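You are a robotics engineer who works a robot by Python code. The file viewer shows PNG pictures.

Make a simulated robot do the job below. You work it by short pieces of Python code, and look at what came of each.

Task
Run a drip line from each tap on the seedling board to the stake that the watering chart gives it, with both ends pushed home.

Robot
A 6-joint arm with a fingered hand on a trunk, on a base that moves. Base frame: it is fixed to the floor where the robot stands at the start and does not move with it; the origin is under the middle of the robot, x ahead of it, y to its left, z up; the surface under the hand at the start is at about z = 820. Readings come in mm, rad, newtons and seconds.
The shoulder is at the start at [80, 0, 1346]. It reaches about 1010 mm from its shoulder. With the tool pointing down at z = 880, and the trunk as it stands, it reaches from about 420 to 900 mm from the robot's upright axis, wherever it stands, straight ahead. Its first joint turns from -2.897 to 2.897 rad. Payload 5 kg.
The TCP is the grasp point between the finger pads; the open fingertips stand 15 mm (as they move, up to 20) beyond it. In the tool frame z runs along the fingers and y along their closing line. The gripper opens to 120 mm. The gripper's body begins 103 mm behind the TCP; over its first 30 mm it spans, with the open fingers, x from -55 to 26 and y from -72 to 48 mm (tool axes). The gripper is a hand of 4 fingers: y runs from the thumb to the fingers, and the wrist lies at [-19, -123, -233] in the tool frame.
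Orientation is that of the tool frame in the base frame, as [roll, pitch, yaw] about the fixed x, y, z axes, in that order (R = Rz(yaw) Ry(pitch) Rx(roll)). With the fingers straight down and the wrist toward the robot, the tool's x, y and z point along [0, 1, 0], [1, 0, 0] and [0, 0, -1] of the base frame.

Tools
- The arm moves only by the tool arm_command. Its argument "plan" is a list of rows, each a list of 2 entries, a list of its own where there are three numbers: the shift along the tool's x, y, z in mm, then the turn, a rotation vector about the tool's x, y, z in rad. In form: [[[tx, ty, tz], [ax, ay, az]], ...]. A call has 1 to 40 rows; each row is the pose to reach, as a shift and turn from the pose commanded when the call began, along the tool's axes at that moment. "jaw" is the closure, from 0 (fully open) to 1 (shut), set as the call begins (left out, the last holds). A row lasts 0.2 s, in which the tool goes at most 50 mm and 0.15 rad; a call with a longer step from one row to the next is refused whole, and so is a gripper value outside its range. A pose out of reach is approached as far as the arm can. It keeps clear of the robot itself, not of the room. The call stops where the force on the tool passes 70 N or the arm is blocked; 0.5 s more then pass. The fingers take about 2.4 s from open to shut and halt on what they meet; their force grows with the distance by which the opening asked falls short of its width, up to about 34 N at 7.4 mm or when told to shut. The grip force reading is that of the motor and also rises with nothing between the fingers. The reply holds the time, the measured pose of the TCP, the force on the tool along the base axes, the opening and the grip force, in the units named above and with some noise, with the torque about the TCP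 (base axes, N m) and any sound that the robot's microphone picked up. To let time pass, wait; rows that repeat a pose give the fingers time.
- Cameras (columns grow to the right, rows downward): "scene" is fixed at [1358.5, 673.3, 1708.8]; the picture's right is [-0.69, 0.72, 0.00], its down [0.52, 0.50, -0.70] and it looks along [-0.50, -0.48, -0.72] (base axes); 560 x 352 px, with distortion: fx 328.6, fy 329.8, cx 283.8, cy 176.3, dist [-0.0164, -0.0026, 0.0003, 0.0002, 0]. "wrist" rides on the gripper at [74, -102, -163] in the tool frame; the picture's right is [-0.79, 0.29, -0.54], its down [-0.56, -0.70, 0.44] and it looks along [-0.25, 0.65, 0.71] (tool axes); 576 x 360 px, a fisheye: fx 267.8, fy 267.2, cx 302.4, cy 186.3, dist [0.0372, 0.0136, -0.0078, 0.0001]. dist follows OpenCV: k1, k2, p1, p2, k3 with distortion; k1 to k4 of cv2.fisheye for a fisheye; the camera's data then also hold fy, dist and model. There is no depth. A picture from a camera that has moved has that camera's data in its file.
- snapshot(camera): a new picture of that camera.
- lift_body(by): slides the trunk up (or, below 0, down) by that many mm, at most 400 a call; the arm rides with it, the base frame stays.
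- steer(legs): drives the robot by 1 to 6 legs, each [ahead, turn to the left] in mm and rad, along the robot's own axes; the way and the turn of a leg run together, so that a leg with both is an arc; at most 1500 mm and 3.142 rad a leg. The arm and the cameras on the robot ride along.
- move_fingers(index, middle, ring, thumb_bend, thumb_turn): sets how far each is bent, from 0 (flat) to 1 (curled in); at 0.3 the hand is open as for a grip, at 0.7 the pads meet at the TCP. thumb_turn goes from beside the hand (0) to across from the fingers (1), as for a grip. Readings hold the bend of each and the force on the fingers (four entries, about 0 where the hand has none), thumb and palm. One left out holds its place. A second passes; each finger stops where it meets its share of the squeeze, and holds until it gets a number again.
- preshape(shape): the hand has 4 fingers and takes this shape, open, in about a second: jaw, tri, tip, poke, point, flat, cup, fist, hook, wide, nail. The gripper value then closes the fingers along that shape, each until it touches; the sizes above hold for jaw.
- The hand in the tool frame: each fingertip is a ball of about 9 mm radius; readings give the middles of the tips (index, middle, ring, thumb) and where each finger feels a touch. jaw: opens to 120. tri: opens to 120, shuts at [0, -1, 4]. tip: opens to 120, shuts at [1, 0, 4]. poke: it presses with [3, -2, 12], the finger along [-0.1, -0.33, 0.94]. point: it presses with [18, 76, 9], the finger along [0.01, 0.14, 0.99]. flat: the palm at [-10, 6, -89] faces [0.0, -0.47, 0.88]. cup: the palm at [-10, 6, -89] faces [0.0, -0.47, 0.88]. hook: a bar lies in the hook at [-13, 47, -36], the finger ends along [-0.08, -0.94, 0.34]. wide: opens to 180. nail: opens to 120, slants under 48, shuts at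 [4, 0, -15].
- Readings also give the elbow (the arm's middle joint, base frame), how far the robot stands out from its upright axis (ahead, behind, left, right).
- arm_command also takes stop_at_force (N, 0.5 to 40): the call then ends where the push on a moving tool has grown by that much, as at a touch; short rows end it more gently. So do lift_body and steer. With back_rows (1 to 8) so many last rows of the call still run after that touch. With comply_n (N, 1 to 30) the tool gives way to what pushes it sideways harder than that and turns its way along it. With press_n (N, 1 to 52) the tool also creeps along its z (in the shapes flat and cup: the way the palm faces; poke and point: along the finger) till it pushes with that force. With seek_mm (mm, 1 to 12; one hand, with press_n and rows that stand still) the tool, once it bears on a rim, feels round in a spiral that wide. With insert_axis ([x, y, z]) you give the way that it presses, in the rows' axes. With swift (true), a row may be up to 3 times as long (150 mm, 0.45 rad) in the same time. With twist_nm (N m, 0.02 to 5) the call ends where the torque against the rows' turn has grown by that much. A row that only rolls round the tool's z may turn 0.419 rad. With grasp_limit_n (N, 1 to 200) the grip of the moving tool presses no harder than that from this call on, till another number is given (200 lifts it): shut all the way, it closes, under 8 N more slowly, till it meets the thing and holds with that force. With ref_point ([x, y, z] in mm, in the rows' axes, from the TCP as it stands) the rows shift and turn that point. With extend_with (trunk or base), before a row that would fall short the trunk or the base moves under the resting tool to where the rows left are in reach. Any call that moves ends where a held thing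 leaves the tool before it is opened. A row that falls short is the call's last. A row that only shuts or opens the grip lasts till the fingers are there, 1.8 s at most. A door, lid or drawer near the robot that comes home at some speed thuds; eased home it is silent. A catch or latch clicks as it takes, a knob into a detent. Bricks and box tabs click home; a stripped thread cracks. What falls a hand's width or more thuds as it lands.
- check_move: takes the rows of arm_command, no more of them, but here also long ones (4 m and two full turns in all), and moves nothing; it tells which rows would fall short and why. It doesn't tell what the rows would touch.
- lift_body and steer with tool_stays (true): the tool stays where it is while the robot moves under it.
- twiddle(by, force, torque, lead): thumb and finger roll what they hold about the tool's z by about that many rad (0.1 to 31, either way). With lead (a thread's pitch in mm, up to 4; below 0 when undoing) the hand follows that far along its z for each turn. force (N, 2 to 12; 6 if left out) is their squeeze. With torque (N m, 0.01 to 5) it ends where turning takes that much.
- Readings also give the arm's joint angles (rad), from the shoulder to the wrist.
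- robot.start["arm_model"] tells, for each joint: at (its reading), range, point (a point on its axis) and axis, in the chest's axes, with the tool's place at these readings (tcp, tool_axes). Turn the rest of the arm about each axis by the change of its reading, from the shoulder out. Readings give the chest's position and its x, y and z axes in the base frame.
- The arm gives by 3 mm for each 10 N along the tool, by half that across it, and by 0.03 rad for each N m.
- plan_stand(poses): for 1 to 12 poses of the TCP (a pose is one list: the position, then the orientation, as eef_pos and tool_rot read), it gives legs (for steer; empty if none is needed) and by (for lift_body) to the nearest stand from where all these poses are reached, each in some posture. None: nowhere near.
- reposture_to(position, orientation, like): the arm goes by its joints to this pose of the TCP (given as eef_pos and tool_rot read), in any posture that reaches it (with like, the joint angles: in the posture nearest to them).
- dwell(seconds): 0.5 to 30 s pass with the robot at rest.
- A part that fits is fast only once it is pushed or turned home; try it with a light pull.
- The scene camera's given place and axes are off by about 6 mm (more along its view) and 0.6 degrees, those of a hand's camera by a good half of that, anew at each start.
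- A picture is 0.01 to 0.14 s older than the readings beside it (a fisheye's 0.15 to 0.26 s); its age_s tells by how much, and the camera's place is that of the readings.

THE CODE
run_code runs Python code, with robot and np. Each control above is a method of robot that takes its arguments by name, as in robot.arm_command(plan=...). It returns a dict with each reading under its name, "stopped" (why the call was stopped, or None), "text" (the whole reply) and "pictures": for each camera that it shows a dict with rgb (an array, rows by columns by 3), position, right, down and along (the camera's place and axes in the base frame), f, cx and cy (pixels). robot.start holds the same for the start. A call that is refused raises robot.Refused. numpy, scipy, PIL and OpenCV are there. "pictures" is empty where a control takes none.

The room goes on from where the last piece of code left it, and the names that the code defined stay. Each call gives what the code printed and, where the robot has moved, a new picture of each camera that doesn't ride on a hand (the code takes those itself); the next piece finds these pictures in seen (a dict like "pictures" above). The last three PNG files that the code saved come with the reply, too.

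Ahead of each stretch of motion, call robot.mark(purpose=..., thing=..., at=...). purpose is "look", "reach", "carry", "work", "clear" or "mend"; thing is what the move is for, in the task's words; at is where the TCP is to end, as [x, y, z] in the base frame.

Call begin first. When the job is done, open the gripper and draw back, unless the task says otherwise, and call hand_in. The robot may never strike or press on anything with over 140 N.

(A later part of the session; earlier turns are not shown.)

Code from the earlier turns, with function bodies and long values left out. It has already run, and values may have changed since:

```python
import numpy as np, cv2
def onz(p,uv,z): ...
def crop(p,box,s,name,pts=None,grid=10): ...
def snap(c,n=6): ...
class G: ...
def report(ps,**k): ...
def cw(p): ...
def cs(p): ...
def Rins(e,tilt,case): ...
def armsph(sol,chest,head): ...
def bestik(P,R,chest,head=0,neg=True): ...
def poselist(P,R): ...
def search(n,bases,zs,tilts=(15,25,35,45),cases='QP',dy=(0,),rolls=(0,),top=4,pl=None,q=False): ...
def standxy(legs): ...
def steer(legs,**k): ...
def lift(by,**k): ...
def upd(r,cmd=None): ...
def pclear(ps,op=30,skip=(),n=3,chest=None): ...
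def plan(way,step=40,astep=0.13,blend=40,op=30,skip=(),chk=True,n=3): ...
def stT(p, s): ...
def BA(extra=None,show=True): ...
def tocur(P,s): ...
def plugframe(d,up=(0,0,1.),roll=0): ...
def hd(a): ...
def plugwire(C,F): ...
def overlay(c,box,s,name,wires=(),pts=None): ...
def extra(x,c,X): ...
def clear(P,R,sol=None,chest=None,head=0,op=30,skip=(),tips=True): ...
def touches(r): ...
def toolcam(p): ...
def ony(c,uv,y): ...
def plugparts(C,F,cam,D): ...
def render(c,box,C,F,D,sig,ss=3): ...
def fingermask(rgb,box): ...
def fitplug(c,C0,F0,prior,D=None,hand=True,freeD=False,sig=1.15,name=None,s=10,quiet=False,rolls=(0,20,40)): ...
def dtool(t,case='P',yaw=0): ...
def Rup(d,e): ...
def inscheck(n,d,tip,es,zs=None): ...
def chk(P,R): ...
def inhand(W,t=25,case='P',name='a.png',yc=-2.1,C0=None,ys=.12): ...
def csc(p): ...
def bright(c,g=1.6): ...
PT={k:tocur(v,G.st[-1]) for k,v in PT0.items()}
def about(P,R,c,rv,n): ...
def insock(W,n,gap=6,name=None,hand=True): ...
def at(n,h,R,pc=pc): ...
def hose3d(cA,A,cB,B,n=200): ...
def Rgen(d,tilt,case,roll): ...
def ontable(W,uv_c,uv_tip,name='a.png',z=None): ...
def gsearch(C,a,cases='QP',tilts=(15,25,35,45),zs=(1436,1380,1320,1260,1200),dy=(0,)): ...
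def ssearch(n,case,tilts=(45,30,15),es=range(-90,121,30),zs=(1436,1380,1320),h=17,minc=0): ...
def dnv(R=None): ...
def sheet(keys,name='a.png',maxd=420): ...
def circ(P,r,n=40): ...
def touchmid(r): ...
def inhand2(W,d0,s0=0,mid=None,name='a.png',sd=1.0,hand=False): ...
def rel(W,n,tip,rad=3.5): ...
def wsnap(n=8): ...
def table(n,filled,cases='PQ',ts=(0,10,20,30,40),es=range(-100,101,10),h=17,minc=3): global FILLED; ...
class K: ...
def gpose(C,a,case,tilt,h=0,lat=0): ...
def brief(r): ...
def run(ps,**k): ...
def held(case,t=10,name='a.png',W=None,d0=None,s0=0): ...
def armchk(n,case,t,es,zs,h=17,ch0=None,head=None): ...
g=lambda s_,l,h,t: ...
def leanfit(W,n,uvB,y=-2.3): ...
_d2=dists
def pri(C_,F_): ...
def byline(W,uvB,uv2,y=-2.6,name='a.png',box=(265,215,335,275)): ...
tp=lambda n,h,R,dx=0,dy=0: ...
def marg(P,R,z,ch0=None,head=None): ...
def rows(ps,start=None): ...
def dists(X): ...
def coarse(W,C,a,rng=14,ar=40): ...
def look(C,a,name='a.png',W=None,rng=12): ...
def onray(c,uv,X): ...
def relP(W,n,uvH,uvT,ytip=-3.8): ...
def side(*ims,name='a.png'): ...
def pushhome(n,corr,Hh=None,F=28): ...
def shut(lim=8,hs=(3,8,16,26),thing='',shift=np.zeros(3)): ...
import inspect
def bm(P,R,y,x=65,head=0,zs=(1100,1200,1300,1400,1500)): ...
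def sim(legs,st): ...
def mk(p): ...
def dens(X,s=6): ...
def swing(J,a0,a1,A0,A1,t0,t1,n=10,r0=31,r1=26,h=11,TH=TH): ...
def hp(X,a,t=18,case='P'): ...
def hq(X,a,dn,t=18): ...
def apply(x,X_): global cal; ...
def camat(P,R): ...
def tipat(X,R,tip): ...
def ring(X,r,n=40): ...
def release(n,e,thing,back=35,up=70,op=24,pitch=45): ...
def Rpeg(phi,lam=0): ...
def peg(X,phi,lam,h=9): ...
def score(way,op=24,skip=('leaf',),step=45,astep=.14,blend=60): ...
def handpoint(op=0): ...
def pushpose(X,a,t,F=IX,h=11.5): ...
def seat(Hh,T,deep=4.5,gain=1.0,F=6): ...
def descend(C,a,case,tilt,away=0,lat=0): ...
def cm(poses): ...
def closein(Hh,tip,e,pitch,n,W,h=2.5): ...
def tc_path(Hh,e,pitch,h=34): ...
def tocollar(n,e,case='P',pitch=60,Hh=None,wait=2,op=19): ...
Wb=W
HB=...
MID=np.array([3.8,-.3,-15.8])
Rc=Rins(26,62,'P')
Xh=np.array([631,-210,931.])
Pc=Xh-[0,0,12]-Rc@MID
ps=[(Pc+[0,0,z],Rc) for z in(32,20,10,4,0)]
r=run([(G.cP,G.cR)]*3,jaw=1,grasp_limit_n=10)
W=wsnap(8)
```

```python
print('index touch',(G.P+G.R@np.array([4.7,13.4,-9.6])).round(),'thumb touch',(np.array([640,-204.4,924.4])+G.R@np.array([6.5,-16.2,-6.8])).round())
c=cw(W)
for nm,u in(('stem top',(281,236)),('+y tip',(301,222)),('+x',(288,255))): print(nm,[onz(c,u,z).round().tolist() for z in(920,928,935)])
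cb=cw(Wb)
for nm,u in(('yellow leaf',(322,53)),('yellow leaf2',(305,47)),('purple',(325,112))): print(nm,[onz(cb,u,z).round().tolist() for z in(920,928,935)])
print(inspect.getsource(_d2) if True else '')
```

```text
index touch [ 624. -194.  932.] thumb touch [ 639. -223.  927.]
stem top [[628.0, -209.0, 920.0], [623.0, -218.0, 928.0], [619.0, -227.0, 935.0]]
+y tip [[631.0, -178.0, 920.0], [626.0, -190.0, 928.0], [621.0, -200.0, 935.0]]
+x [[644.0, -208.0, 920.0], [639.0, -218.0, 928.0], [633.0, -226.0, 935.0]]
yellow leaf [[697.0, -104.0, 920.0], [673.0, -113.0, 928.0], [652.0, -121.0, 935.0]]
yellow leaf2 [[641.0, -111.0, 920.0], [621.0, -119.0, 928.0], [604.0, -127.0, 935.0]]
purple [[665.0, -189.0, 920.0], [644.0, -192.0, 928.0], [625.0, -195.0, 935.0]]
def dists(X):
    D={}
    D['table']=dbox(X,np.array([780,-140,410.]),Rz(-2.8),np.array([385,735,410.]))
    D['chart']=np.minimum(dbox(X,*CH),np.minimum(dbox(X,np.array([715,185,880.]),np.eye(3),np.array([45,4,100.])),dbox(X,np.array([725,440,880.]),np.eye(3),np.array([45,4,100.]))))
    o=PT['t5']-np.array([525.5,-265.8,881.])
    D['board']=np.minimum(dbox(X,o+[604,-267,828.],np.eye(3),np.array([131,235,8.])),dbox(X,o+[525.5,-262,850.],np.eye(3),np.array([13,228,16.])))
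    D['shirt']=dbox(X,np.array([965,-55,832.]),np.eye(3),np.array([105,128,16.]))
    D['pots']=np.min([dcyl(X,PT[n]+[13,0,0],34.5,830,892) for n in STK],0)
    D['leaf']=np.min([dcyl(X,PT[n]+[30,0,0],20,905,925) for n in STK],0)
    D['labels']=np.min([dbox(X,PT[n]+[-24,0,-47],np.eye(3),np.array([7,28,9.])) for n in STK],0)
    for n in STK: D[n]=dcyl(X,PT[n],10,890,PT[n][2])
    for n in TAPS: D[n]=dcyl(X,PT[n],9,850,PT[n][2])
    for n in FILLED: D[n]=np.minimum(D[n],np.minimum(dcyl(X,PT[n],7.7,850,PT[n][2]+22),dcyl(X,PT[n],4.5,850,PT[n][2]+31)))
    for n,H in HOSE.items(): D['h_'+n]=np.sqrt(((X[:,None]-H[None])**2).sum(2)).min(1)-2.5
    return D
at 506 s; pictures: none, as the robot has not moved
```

```python
import inspect
S=snap('scene',10);W=wsnap(10)
from PIL import Image
def sv(a,n): Image.fromarray(np.clip(a,0,255).astype(np.uint8)).save(n)
Image.fromarray(np.clip(W['rgb'],0,255).astype(np.uint8)).resize((1440,900),Image.BICUBIC).save('w.png')
Image.fromarray(np.clip(S['rgb'],0,255).astype(np.uint8)).resize((1400,880),Image.BICUBIC).save('s.png')
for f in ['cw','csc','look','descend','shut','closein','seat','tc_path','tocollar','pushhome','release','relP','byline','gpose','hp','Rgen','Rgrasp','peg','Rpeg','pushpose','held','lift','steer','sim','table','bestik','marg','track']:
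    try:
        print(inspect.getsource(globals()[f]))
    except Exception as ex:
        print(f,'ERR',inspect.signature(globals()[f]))
```

```text
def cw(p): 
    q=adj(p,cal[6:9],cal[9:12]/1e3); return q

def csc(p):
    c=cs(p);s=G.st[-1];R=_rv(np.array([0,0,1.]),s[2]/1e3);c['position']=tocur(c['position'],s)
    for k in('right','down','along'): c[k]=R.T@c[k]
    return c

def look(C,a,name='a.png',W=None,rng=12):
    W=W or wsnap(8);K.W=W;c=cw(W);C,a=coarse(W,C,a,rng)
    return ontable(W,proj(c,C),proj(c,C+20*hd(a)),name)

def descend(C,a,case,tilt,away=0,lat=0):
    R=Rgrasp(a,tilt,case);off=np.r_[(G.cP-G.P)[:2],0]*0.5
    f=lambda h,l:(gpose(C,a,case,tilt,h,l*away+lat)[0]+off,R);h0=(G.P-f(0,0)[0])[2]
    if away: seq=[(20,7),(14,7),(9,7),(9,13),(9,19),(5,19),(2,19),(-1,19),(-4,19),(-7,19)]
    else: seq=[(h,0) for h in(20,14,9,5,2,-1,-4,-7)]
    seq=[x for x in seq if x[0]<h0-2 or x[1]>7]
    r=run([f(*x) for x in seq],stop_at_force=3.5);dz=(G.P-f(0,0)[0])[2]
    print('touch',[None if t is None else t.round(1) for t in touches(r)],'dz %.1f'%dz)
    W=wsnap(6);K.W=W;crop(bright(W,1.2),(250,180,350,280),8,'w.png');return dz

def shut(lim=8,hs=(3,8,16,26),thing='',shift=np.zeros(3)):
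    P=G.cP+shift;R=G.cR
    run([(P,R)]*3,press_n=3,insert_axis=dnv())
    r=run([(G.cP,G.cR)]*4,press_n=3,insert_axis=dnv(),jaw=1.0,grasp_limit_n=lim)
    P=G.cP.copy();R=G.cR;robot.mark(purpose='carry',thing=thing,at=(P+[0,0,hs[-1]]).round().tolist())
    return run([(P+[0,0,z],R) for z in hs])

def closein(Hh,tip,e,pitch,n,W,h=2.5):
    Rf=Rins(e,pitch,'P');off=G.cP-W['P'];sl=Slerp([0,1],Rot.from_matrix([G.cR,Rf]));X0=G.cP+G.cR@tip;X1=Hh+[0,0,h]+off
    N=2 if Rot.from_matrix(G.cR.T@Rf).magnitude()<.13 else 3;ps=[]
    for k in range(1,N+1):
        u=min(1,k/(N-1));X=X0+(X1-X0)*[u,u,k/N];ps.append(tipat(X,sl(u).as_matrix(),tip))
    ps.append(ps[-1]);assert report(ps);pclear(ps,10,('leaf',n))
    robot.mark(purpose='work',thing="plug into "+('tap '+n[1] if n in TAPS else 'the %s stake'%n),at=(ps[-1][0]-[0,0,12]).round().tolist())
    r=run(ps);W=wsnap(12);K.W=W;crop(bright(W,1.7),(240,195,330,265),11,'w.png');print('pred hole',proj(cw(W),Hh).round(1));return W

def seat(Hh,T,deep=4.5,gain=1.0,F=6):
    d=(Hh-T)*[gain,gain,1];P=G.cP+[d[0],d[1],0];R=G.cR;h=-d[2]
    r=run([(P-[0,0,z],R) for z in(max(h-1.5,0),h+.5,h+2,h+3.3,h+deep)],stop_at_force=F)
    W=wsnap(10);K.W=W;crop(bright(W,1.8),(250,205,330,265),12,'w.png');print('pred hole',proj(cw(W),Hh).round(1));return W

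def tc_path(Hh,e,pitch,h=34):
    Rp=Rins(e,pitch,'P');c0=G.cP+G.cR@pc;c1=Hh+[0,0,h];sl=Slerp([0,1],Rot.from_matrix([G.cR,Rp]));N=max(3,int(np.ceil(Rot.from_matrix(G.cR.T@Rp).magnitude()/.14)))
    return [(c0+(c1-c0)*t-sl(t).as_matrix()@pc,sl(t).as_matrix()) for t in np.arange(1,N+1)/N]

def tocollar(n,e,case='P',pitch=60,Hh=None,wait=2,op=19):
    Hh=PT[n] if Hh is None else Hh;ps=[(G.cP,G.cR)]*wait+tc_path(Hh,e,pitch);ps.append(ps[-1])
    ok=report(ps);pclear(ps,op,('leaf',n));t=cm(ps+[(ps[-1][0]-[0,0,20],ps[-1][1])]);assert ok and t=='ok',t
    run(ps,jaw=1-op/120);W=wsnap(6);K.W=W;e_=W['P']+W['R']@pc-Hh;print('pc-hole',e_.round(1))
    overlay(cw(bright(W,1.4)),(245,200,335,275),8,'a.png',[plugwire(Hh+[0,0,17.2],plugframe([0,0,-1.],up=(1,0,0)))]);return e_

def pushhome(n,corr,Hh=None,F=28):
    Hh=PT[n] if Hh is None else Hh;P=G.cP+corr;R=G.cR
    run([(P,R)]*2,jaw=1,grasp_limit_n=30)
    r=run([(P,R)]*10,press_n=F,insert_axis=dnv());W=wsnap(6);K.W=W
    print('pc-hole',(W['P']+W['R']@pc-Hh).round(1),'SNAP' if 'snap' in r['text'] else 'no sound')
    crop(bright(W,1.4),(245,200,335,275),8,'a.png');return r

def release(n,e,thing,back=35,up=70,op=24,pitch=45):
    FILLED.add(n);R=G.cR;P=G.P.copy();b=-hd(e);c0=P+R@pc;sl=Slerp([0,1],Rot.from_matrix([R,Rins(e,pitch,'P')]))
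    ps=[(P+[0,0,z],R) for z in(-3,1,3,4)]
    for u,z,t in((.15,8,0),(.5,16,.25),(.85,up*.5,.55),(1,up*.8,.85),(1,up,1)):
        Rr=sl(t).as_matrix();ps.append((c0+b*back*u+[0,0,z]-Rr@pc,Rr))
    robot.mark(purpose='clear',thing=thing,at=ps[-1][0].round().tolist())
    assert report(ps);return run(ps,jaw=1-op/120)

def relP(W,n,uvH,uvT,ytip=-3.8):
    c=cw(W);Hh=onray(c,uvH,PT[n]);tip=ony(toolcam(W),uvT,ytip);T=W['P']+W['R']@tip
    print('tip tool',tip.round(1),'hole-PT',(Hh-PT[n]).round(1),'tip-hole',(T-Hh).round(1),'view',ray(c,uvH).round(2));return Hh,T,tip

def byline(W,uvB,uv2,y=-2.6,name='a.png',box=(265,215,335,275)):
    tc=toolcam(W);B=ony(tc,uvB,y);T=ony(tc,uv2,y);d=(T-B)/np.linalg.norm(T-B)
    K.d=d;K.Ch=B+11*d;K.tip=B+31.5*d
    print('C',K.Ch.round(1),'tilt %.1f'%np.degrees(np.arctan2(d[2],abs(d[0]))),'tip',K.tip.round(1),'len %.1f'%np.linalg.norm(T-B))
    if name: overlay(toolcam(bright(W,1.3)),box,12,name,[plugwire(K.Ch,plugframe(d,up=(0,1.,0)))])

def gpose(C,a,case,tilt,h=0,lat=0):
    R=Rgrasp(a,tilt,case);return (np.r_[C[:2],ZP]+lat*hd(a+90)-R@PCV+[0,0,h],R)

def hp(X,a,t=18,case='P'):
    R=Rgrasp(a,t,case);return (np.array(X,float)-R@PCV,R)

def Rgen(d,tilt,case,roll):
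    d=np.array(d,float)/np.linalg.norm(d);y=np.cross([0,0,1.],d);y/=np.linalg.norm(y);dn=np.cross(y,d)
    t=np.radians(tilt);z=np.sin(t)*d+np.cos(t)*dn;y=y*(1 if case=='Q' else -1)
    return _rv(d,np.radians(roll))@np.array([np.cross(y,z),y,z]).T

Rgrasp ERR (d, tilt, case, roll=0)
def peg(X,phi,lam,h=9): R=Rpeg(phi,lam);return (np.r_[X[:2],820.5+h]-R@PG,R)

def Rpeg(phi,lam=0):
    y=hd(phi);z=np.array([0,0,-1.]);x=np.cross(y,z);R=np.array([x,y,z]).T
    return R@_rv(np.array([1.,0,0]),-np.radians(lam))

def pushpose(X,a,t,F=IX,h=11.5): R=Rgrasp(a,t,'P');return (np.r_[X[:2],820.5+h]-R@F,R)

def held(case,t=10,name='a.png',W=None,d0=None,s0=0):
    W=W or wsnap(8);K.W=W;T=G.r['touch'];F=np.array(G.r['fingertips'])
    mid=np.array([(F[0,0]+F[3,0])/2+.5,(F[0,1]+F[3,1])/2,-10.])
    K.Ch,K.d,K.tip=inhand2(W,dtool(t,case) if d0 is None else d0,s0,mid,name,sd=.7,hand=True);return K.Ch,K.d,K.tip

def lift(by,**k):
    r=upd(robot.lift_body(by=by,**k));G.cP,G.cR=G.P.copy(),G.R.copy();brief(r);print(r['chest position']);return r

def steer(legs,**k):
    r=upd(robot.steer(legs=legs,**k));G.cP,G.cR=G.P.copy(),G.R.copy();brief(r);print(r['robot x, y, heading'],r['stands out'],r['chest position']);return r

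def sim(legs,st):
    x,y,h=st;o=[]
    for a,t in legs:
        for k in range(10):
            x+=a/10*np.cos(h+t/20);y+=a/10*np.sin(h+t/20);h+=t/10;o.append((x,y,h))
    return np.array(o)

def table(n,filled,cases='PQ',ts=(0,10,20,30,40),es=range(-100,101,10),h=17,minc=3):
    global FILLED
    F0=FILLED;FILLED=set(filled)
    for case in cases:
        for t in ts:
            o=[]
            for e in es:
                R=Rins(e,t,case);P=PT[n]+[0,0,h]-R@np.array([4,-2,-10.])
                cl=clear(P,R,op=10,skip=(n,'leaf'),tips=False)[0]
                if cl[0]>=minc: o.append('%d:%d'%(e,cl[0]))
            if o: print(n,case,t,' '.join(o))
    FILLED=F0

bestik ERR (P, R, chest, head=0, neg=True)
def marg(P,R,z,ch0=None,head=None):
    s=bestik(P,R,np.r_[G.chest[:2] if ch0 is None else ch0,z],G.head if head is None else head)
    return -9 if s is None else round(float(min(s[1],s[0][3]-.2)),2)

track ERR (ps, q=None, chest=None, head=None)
at 507 s; pictures: w.png, s.png
```

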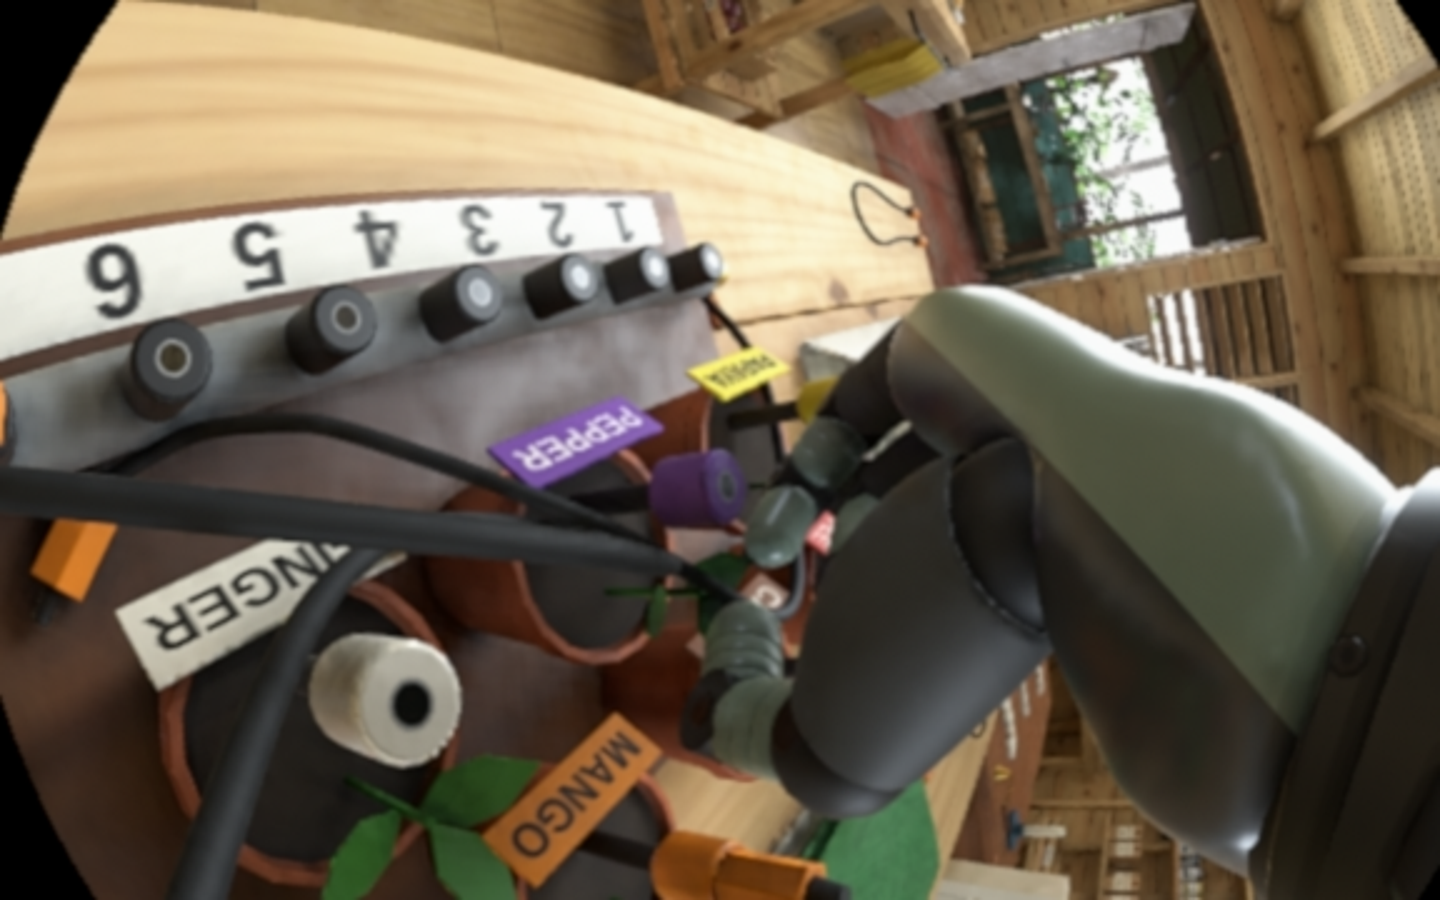

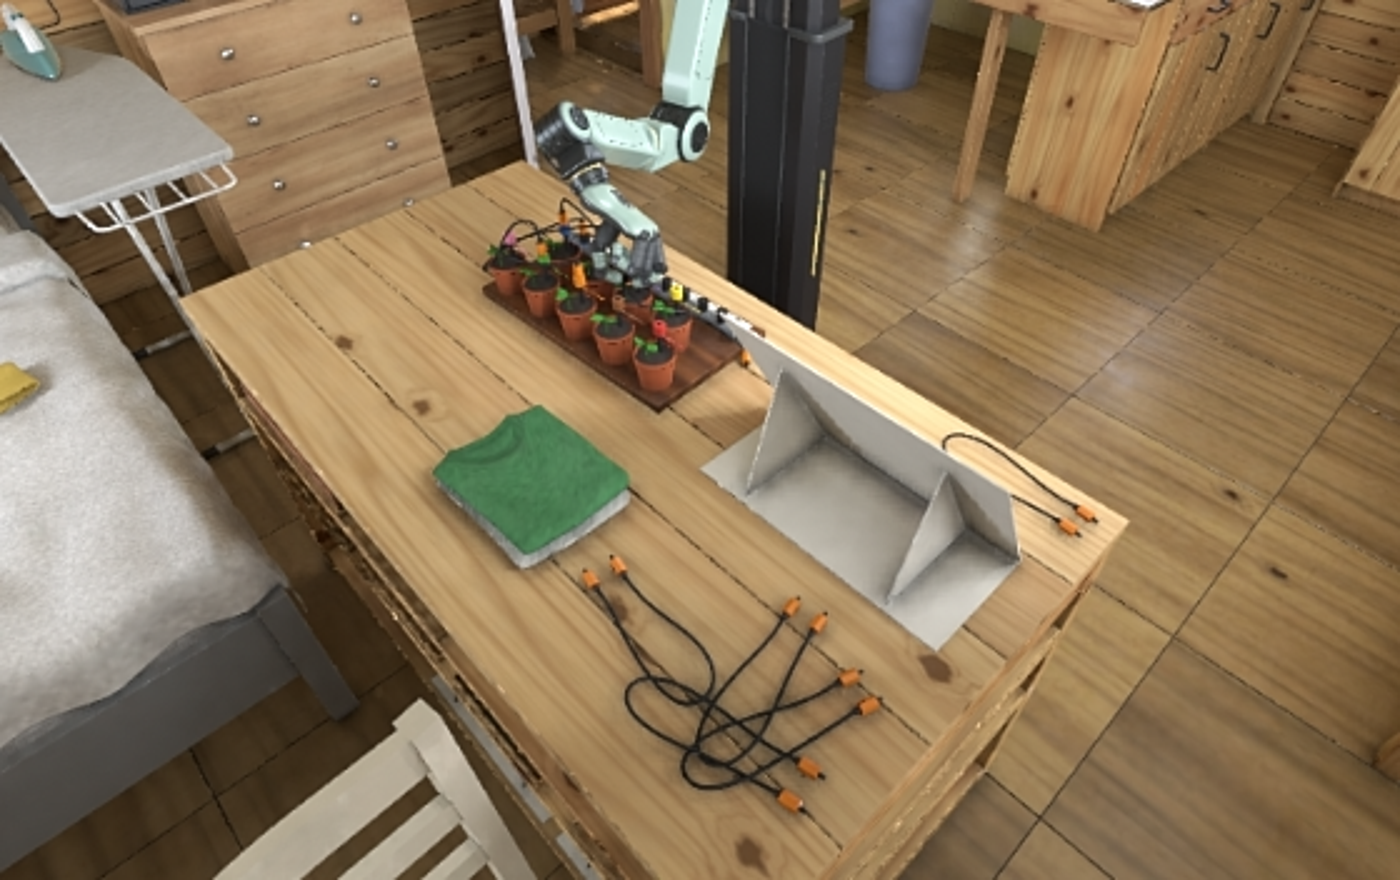

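```python
c=cw(bright(W,1.5))
print(np.array(HB).round())
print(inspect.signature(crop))
crop(c,(240,170,360,290),8,'a.png',np.array(HB))
cS=csc(S)
crop(cS,(185,70,320,170),10,'s.png')
F=np.array(G.r['fingertips']);print((F@W['R'].T+W['P']).round(1))
print({k:v.round(1) for k,v in PT.items()})
```

```text
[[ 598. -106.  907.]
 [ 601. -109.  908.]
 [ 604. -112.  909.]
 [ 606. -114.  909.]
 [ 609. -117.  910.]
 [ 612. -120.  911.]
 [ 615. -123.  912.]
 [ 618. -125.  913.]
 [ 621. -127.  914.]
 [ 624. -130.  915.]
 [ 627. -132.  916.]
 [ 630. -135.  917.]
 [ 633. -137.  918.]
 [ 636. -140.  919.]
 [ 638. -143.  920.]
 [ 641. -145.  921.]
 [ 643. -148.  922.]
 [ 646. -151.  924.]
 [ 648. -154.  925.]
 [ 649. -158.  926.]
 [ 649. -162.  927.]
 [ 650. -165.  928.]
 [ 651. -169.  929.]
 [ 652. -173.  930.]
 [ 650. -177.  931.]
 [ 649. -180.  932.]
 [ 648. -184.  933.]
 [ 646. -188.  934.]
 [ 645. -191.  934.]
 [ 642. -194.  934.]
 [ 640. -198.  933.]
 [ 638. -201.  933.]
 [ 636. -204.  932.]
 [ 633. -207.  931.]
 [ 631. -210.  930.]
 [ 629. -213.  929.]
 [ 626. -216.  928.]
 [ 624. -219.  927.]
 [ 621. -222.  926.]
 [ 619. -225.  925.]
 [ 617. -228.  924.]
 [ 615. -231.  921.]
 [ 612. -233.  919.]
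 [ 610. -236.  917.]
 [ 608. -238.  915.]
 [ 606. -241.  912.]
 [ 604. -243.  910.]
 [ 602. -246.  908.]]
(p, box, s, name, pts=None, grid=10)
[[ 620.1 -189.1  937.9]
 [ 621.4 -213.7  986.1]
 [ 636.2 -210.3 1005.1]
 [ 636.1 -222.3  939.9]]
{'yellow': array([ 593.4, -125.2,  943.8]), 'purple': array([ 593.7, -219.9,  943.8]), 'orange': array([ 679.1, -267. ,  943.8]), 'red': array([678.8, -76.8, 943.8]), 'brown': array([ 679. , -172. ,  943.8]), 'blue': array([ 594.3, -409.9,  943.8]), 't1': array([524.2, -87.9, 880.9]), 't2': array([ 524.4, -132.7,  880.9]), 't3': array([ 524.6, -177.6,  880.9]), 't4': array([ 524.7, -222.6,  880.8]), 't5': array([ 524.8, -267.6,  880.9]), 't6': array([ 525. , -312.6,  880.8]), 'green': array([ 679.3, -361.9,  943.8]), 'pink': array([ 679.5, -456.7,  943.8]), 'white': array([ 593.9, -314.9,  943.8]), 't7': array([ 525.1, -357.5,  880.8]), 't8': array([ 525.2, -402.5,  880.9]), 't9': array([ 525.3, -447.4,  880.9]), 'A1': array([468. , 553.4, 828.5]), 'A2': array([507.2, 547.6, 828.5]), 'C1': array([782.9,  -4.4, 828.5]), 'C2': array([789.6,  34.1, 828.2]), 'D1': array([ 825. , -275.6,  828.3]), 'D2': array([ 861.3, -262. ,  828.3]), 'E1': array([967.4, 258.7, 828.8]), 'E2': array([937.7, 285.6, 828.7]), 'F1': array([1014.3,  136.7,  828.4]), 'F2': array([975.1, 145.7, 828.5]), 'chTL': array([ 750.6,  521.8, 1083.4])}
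at 507 s; pictures: a.png, s.png
```

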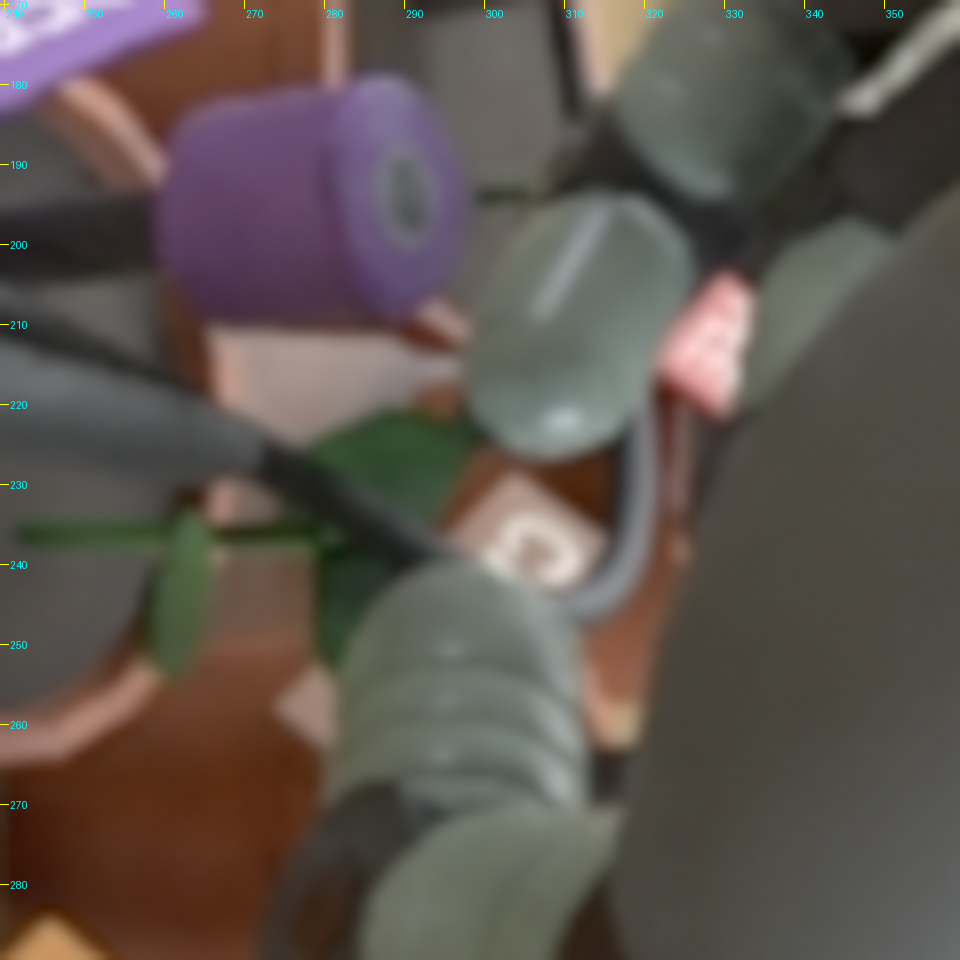

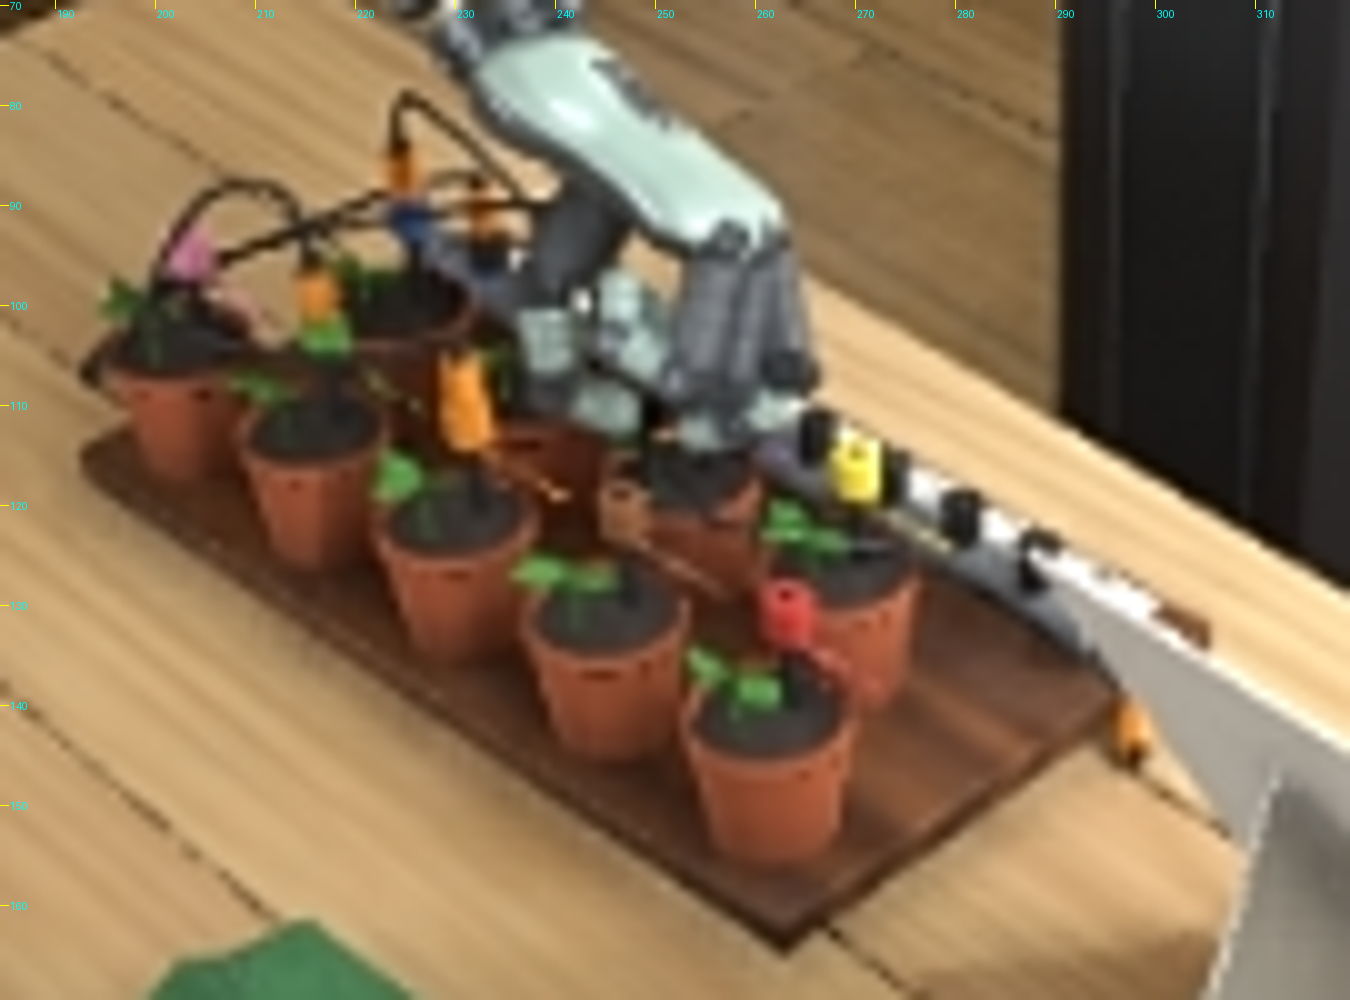

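```python
def mid(X,e,p): R=Rins(e,p,'P');return (np.array(X,float)-R@MID,R)
print((W['P']+W['R']@MID).round(1))
for e in(30,38,45,52,60):
  for p in (62,70):
    X=np.array([647,-183,924.])
    P,R=mid(X,e,p);s=bestik(P,R,G.chest,G.head)
    ix=X+21*hd(e+90);th=X-21*hd(e+90)
    print(e,p,None if s is None else round(s[1],2),clear(P,R,s,G.chest,G.head,24,('leaf',))[:4],ix.round(),th.round())
```

```text
[ 627.7 -206.7  938.4]
30 62 0.31 [(1.1, 'yellow', 'hand'), (6.7, 'labels', 'hand'), (14.1, 'brown', 'hand'), (14.5, 'orange', 'hand')] [ 636. -165.  924.] [ 658. -201.  924.]
30 70 0.22 [(2.6, 'yellow', 'hand'), (6.6, 'labels', 'hand'), (10.6, 'brown', 'hand'), (14.5, 'orange', 'hand')] [ 636. -165.  924.] [ 658. -201.  924.]
38 62 0.24 [(4.3, 'yellow', 'hand'), (6.0, 'labels', 'hand'), (12.6, 'brown', 'hand'), (13.0, 'orange', 'hand')] [ 634. -166.  924.] [ 660. -200.  924.]
38 70 0.16 [(4.2, 'yellow', 'hand'), (5.9, 'labels', 'hand'), (11.7, 'brown', 'hand'), (14.9, 'orange', 'hand')] [ 634. -166.  924.] [ 660. -200.  924.]
45 62 0.17 [(5.7, 'labels', 'hand'), (9.4, 'yellow', 'hand'), (10.2, 'brown', 'hand'), (13.1, 'orange', 'hand')] [ 632. -168.  924.] [ 662. -198.  924.]
45 70 0.1 [(5.5, 'labels', 'hand'), (7.9, 'yellow', 'hand'), (10.4, 'brown', 'hand'), (16.9, 'orange', 'hand')] [ 632. -168.  924.] [ 662. -198.  924.]
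52 62 0.11 [(5.5, 'labels', 'hand'), (7.8, 'brown', 'hand'), (14.2, 'orange', 'hand'), (15.5, 'yellow', 'hand')] [ 630. -170.  924.] [ 664. -196.  924.]
52 70 0.04 [(5.3, 'labels', 'hand'), (8.0, 'brown', 'hand'), (13.3, 'yellow', 'hand'), (19.6, 'orange', 'hand')] [ 630. -170.  924.] [ 664. -196.  924.]
60 62 0.04 [(5.1, 'brown', 'hand'), (5.5, 'labels', 'hand'), (12.0, 'h_E', 'cam'), (17.0, 'orange', 'hand')] [ 629. -172.  924.] [ 665. -194.  924.]
60 70 -0.02 [(5.2, 'brown', 'hand'), (5.3, 'labels', 'hand'), (20.3, 'yellow', 'hand'), (21.6, 'pots', 'hand')] [ 629. -172.  924.] [ 665. -194.  924.]
at 507 s; pictures: none, as the robot has not moved
```

```python
G.cP,G.cR=G.P.copy(),G.R.copy()
way=[mid([628,-206,943],26,62),mid([634,-200,947],32,62),mid([642,-191,946],39,62),mid([647,-184,941],44,62)]
print(report(way),cm(way));pclear(way,24,('leaf',))
robot.mark(purpose='mend',thing='drip line for tap 6 (hose grasp)',at=way[-1][0].round().tolist())
r=run(way,jaw=1-24/120,stop_at_force=5)
W=wsnap(8);crop(cw(bright(W,1.5)),(240,170,360,290),8,'a.png')
```

```text
rows 4 margin 0.15 maxdq 0.10 elbow zmin 1014 qend [-0.22  0.45  0.    1.53  0.83 -1.86 -1.99]
True ok
  clear [(11.4, 'brown', 'hand', 3), (12.6, 'orange', 'hand', 2), (16.9, 'yellow', 'hand', 3)]
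t 508.5 P [656.2, -177.8, 926.6] F [0.0, 0.0, -0.2] w 24.0 ff 0.1 0.1 []
at 509 s; pictures: scene, a.png
```

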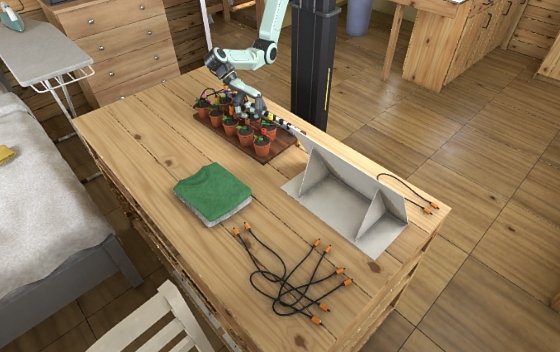

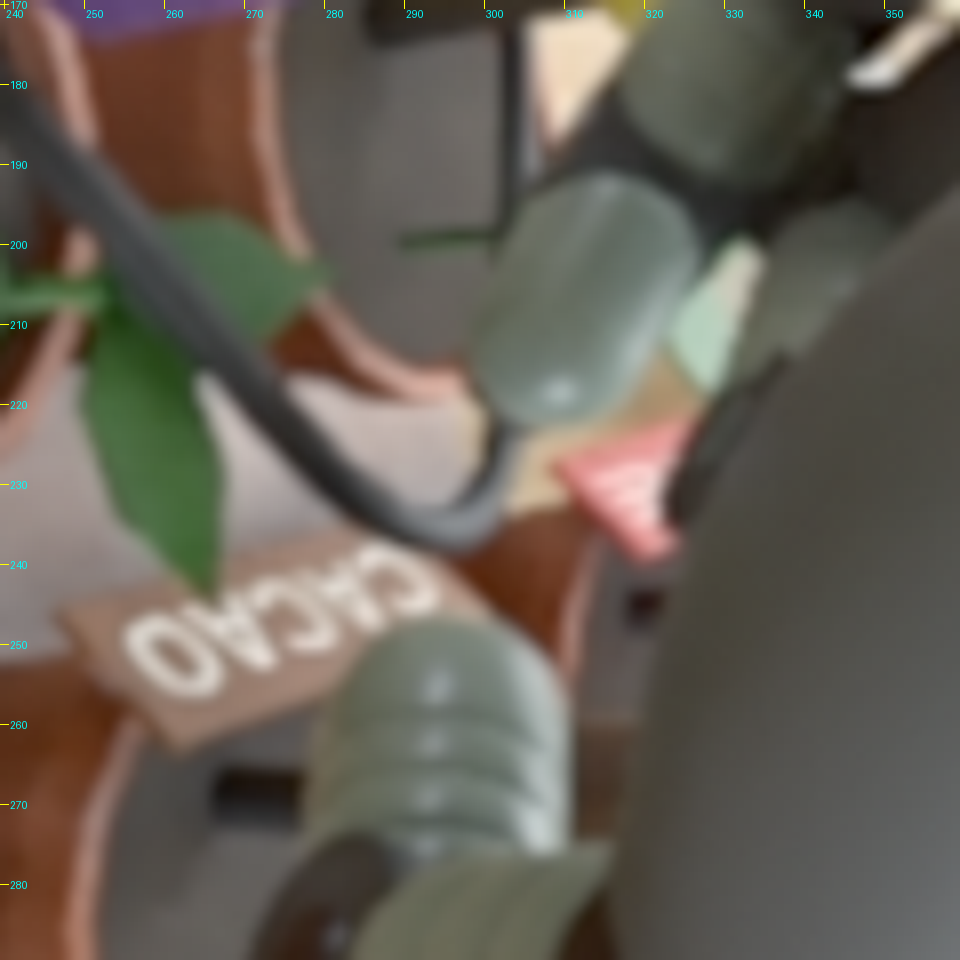

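```python
way=[mid([647,-184,z],44,62) for z in(936,931,927,923.5)]
r=run(way,stop_at_force=2.5)
W=wsnap(8);crop(cw(bright(W,1.5)),(240,170,360,290),8,'a.png');print(r['touch'],(W['P']+W['R']@MID).round(1))
```

```text
t 509.7 P [655.7, -177.2, 910.6] F [-0.8, -0.9, 0.7] w 24.0 ff 1.2 0.0 ['touch: [[-1.3, 46.1, -16.5], -, -, -]'] 
[[-1.3, 46.1, -16.5], None, None, None] [ 648.7 -186.6  920.8]
at 510 s; pictures: scene, a.png
```

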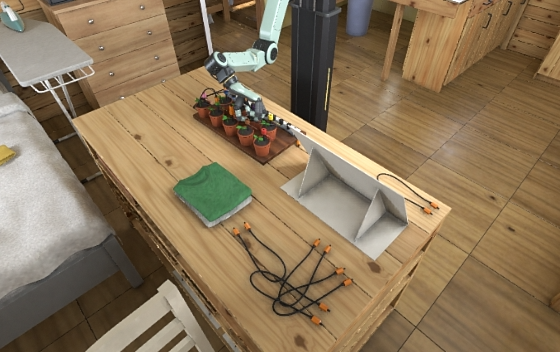

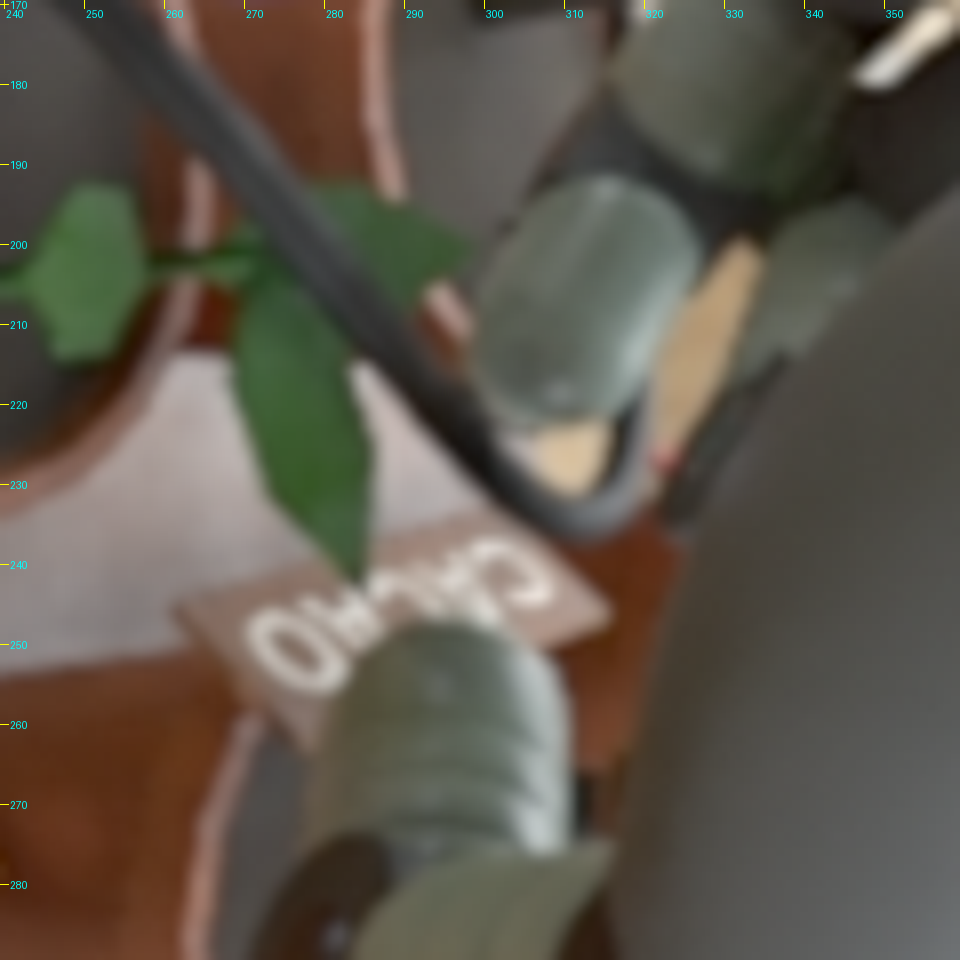

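```python
P,R=G.cP.copy(),G.cR.copy()
r=run([(P,R)]*3,jaw=1.0,grasp_limit_n=12)
print(r['text'][:300]);print(r['fingertips'],r['touch'])
W=wsnap(8);crop(cw(bright(W,1.5)),(240,170,360,290),8,'a.png')
```

```text
t 511.8 P [657.8, -178.4, 908.8] F [-1.1, -0.9, 0.2] w 0.0 ff 0.0 0.1 ['mean force: [-0.14, -0.11, 0.12]'] 
time_s: 511.8
eef_pos: [657.8, -178.4, 908.8]
tool_rot: [3.141, 0.491, -2.379]
ft_force: [-1.1, -0.9, 0.2]
mean force: [-0.14, -0.11, 0.12]
torque: [0.0, -0.02, -0.02]
grip_width: 0.0
gripper_force: 12.2
shape: nail
bend: [0.76, 0.93, 0.95, 0.56, 1.0]
finger forces: [0.0, 0.0, 0.0, 0.0, 0.1, 0.1]
fi
Traceback (most recent call last):
  File "code321", line 3, in <module>
    print(r['text'][:300]);print(r['fingertips'],r['touch'])
                                                 ~^^^^^^^^^
KeyError: 'touch'
at 512 s; pictures: scene
```

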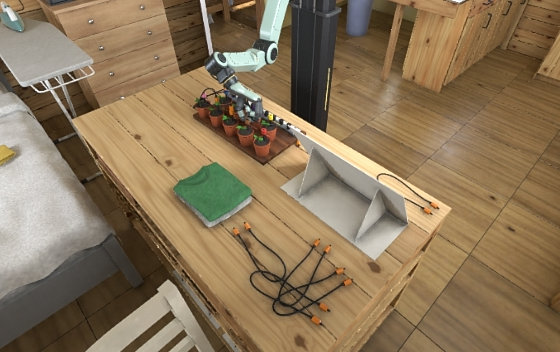

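```python
W=wsnap(8);crop(cw(bright(W,1.5)),(240,170,360,290),8,'a.png');print(r['fingertips'])
```

```text
[[6.1, 6.4, -13.1], [-11.2, -3.9, -55.9], [-33.3, -7.9, -65.8], [1.9, -7.3, -14.7]]
at 514 s; pictures: a.png
```

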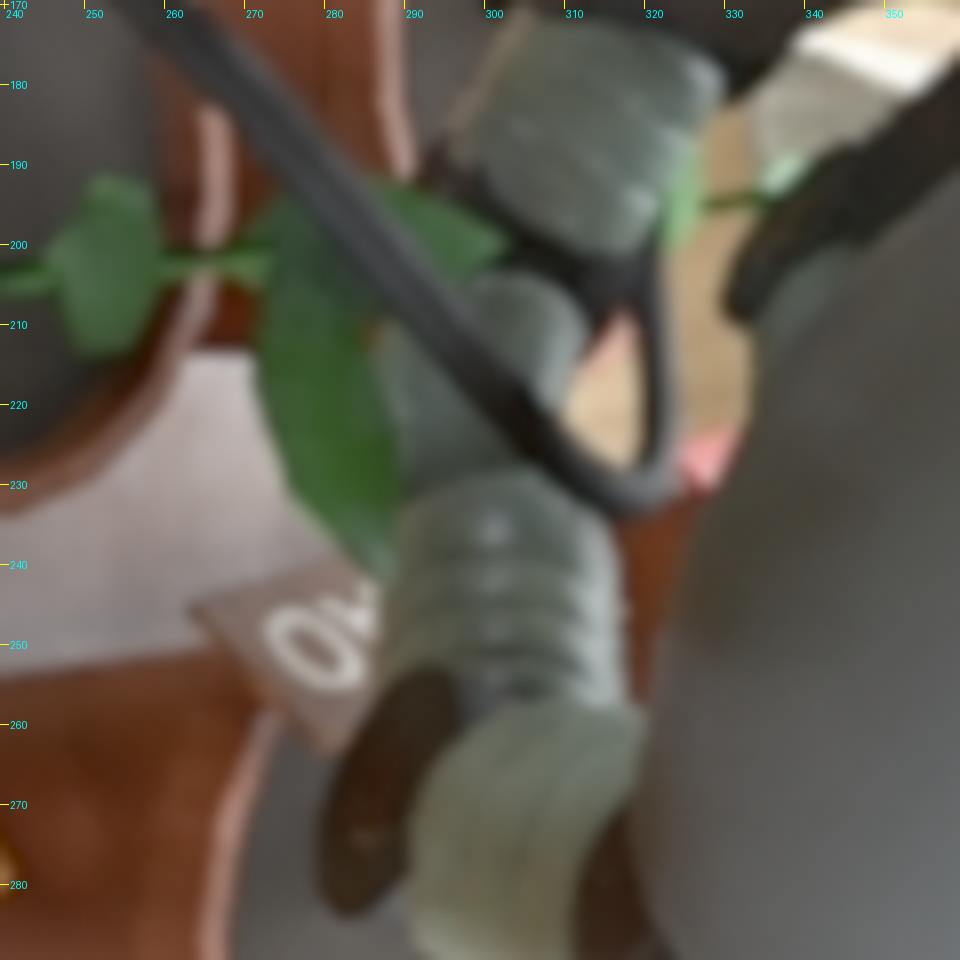

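```python
way=[mid([649,-186,940],43,62),mid([655,-190,965],38,60),mid([668,-196,1000],30,56),mid([668,-188,1045],24,52)]
ps=plan(way,step=15,astep=.08,op=5,skip=('leaf',))
robot.mark(purpose='mend',thing='drip line for tap 6 (lift out by the hose)',at=ps[-1][0].round().tolist())
r=run(ps,stop_at_force=4)
W=wsnap(8);S=snap('scene',8)
sv(np.array(Image.fromarray(np.clip(W['rgb']*1.2,0,255).astype(np.uint8)).resize((1440,900),Image.BICUBIC)),'w.png')
crop(csc(S),(185,50,330,170),9,'s.png')
```

```text
rows 10 margin 0.17 maxdq 0.05 elbow zmin 1033 qend [-0.21  0.4   0.    1.9   0.78 -1.73 -1.66]
  clear [(10.7, 'brown', 'hand', 1), (11.7, 'orange', 'hand', 0), (13.6, 'labels', 'hand', 0)]
resync [ 3.3 -1.7 -3.4]
t 521.6 P [682.8, -184.3, 1031.5] F [-0.4, 0.0, -0.3] w 0.0 ff 0.0 0.1 []
at 523 s; pictures: scene, w.png, s.png
```

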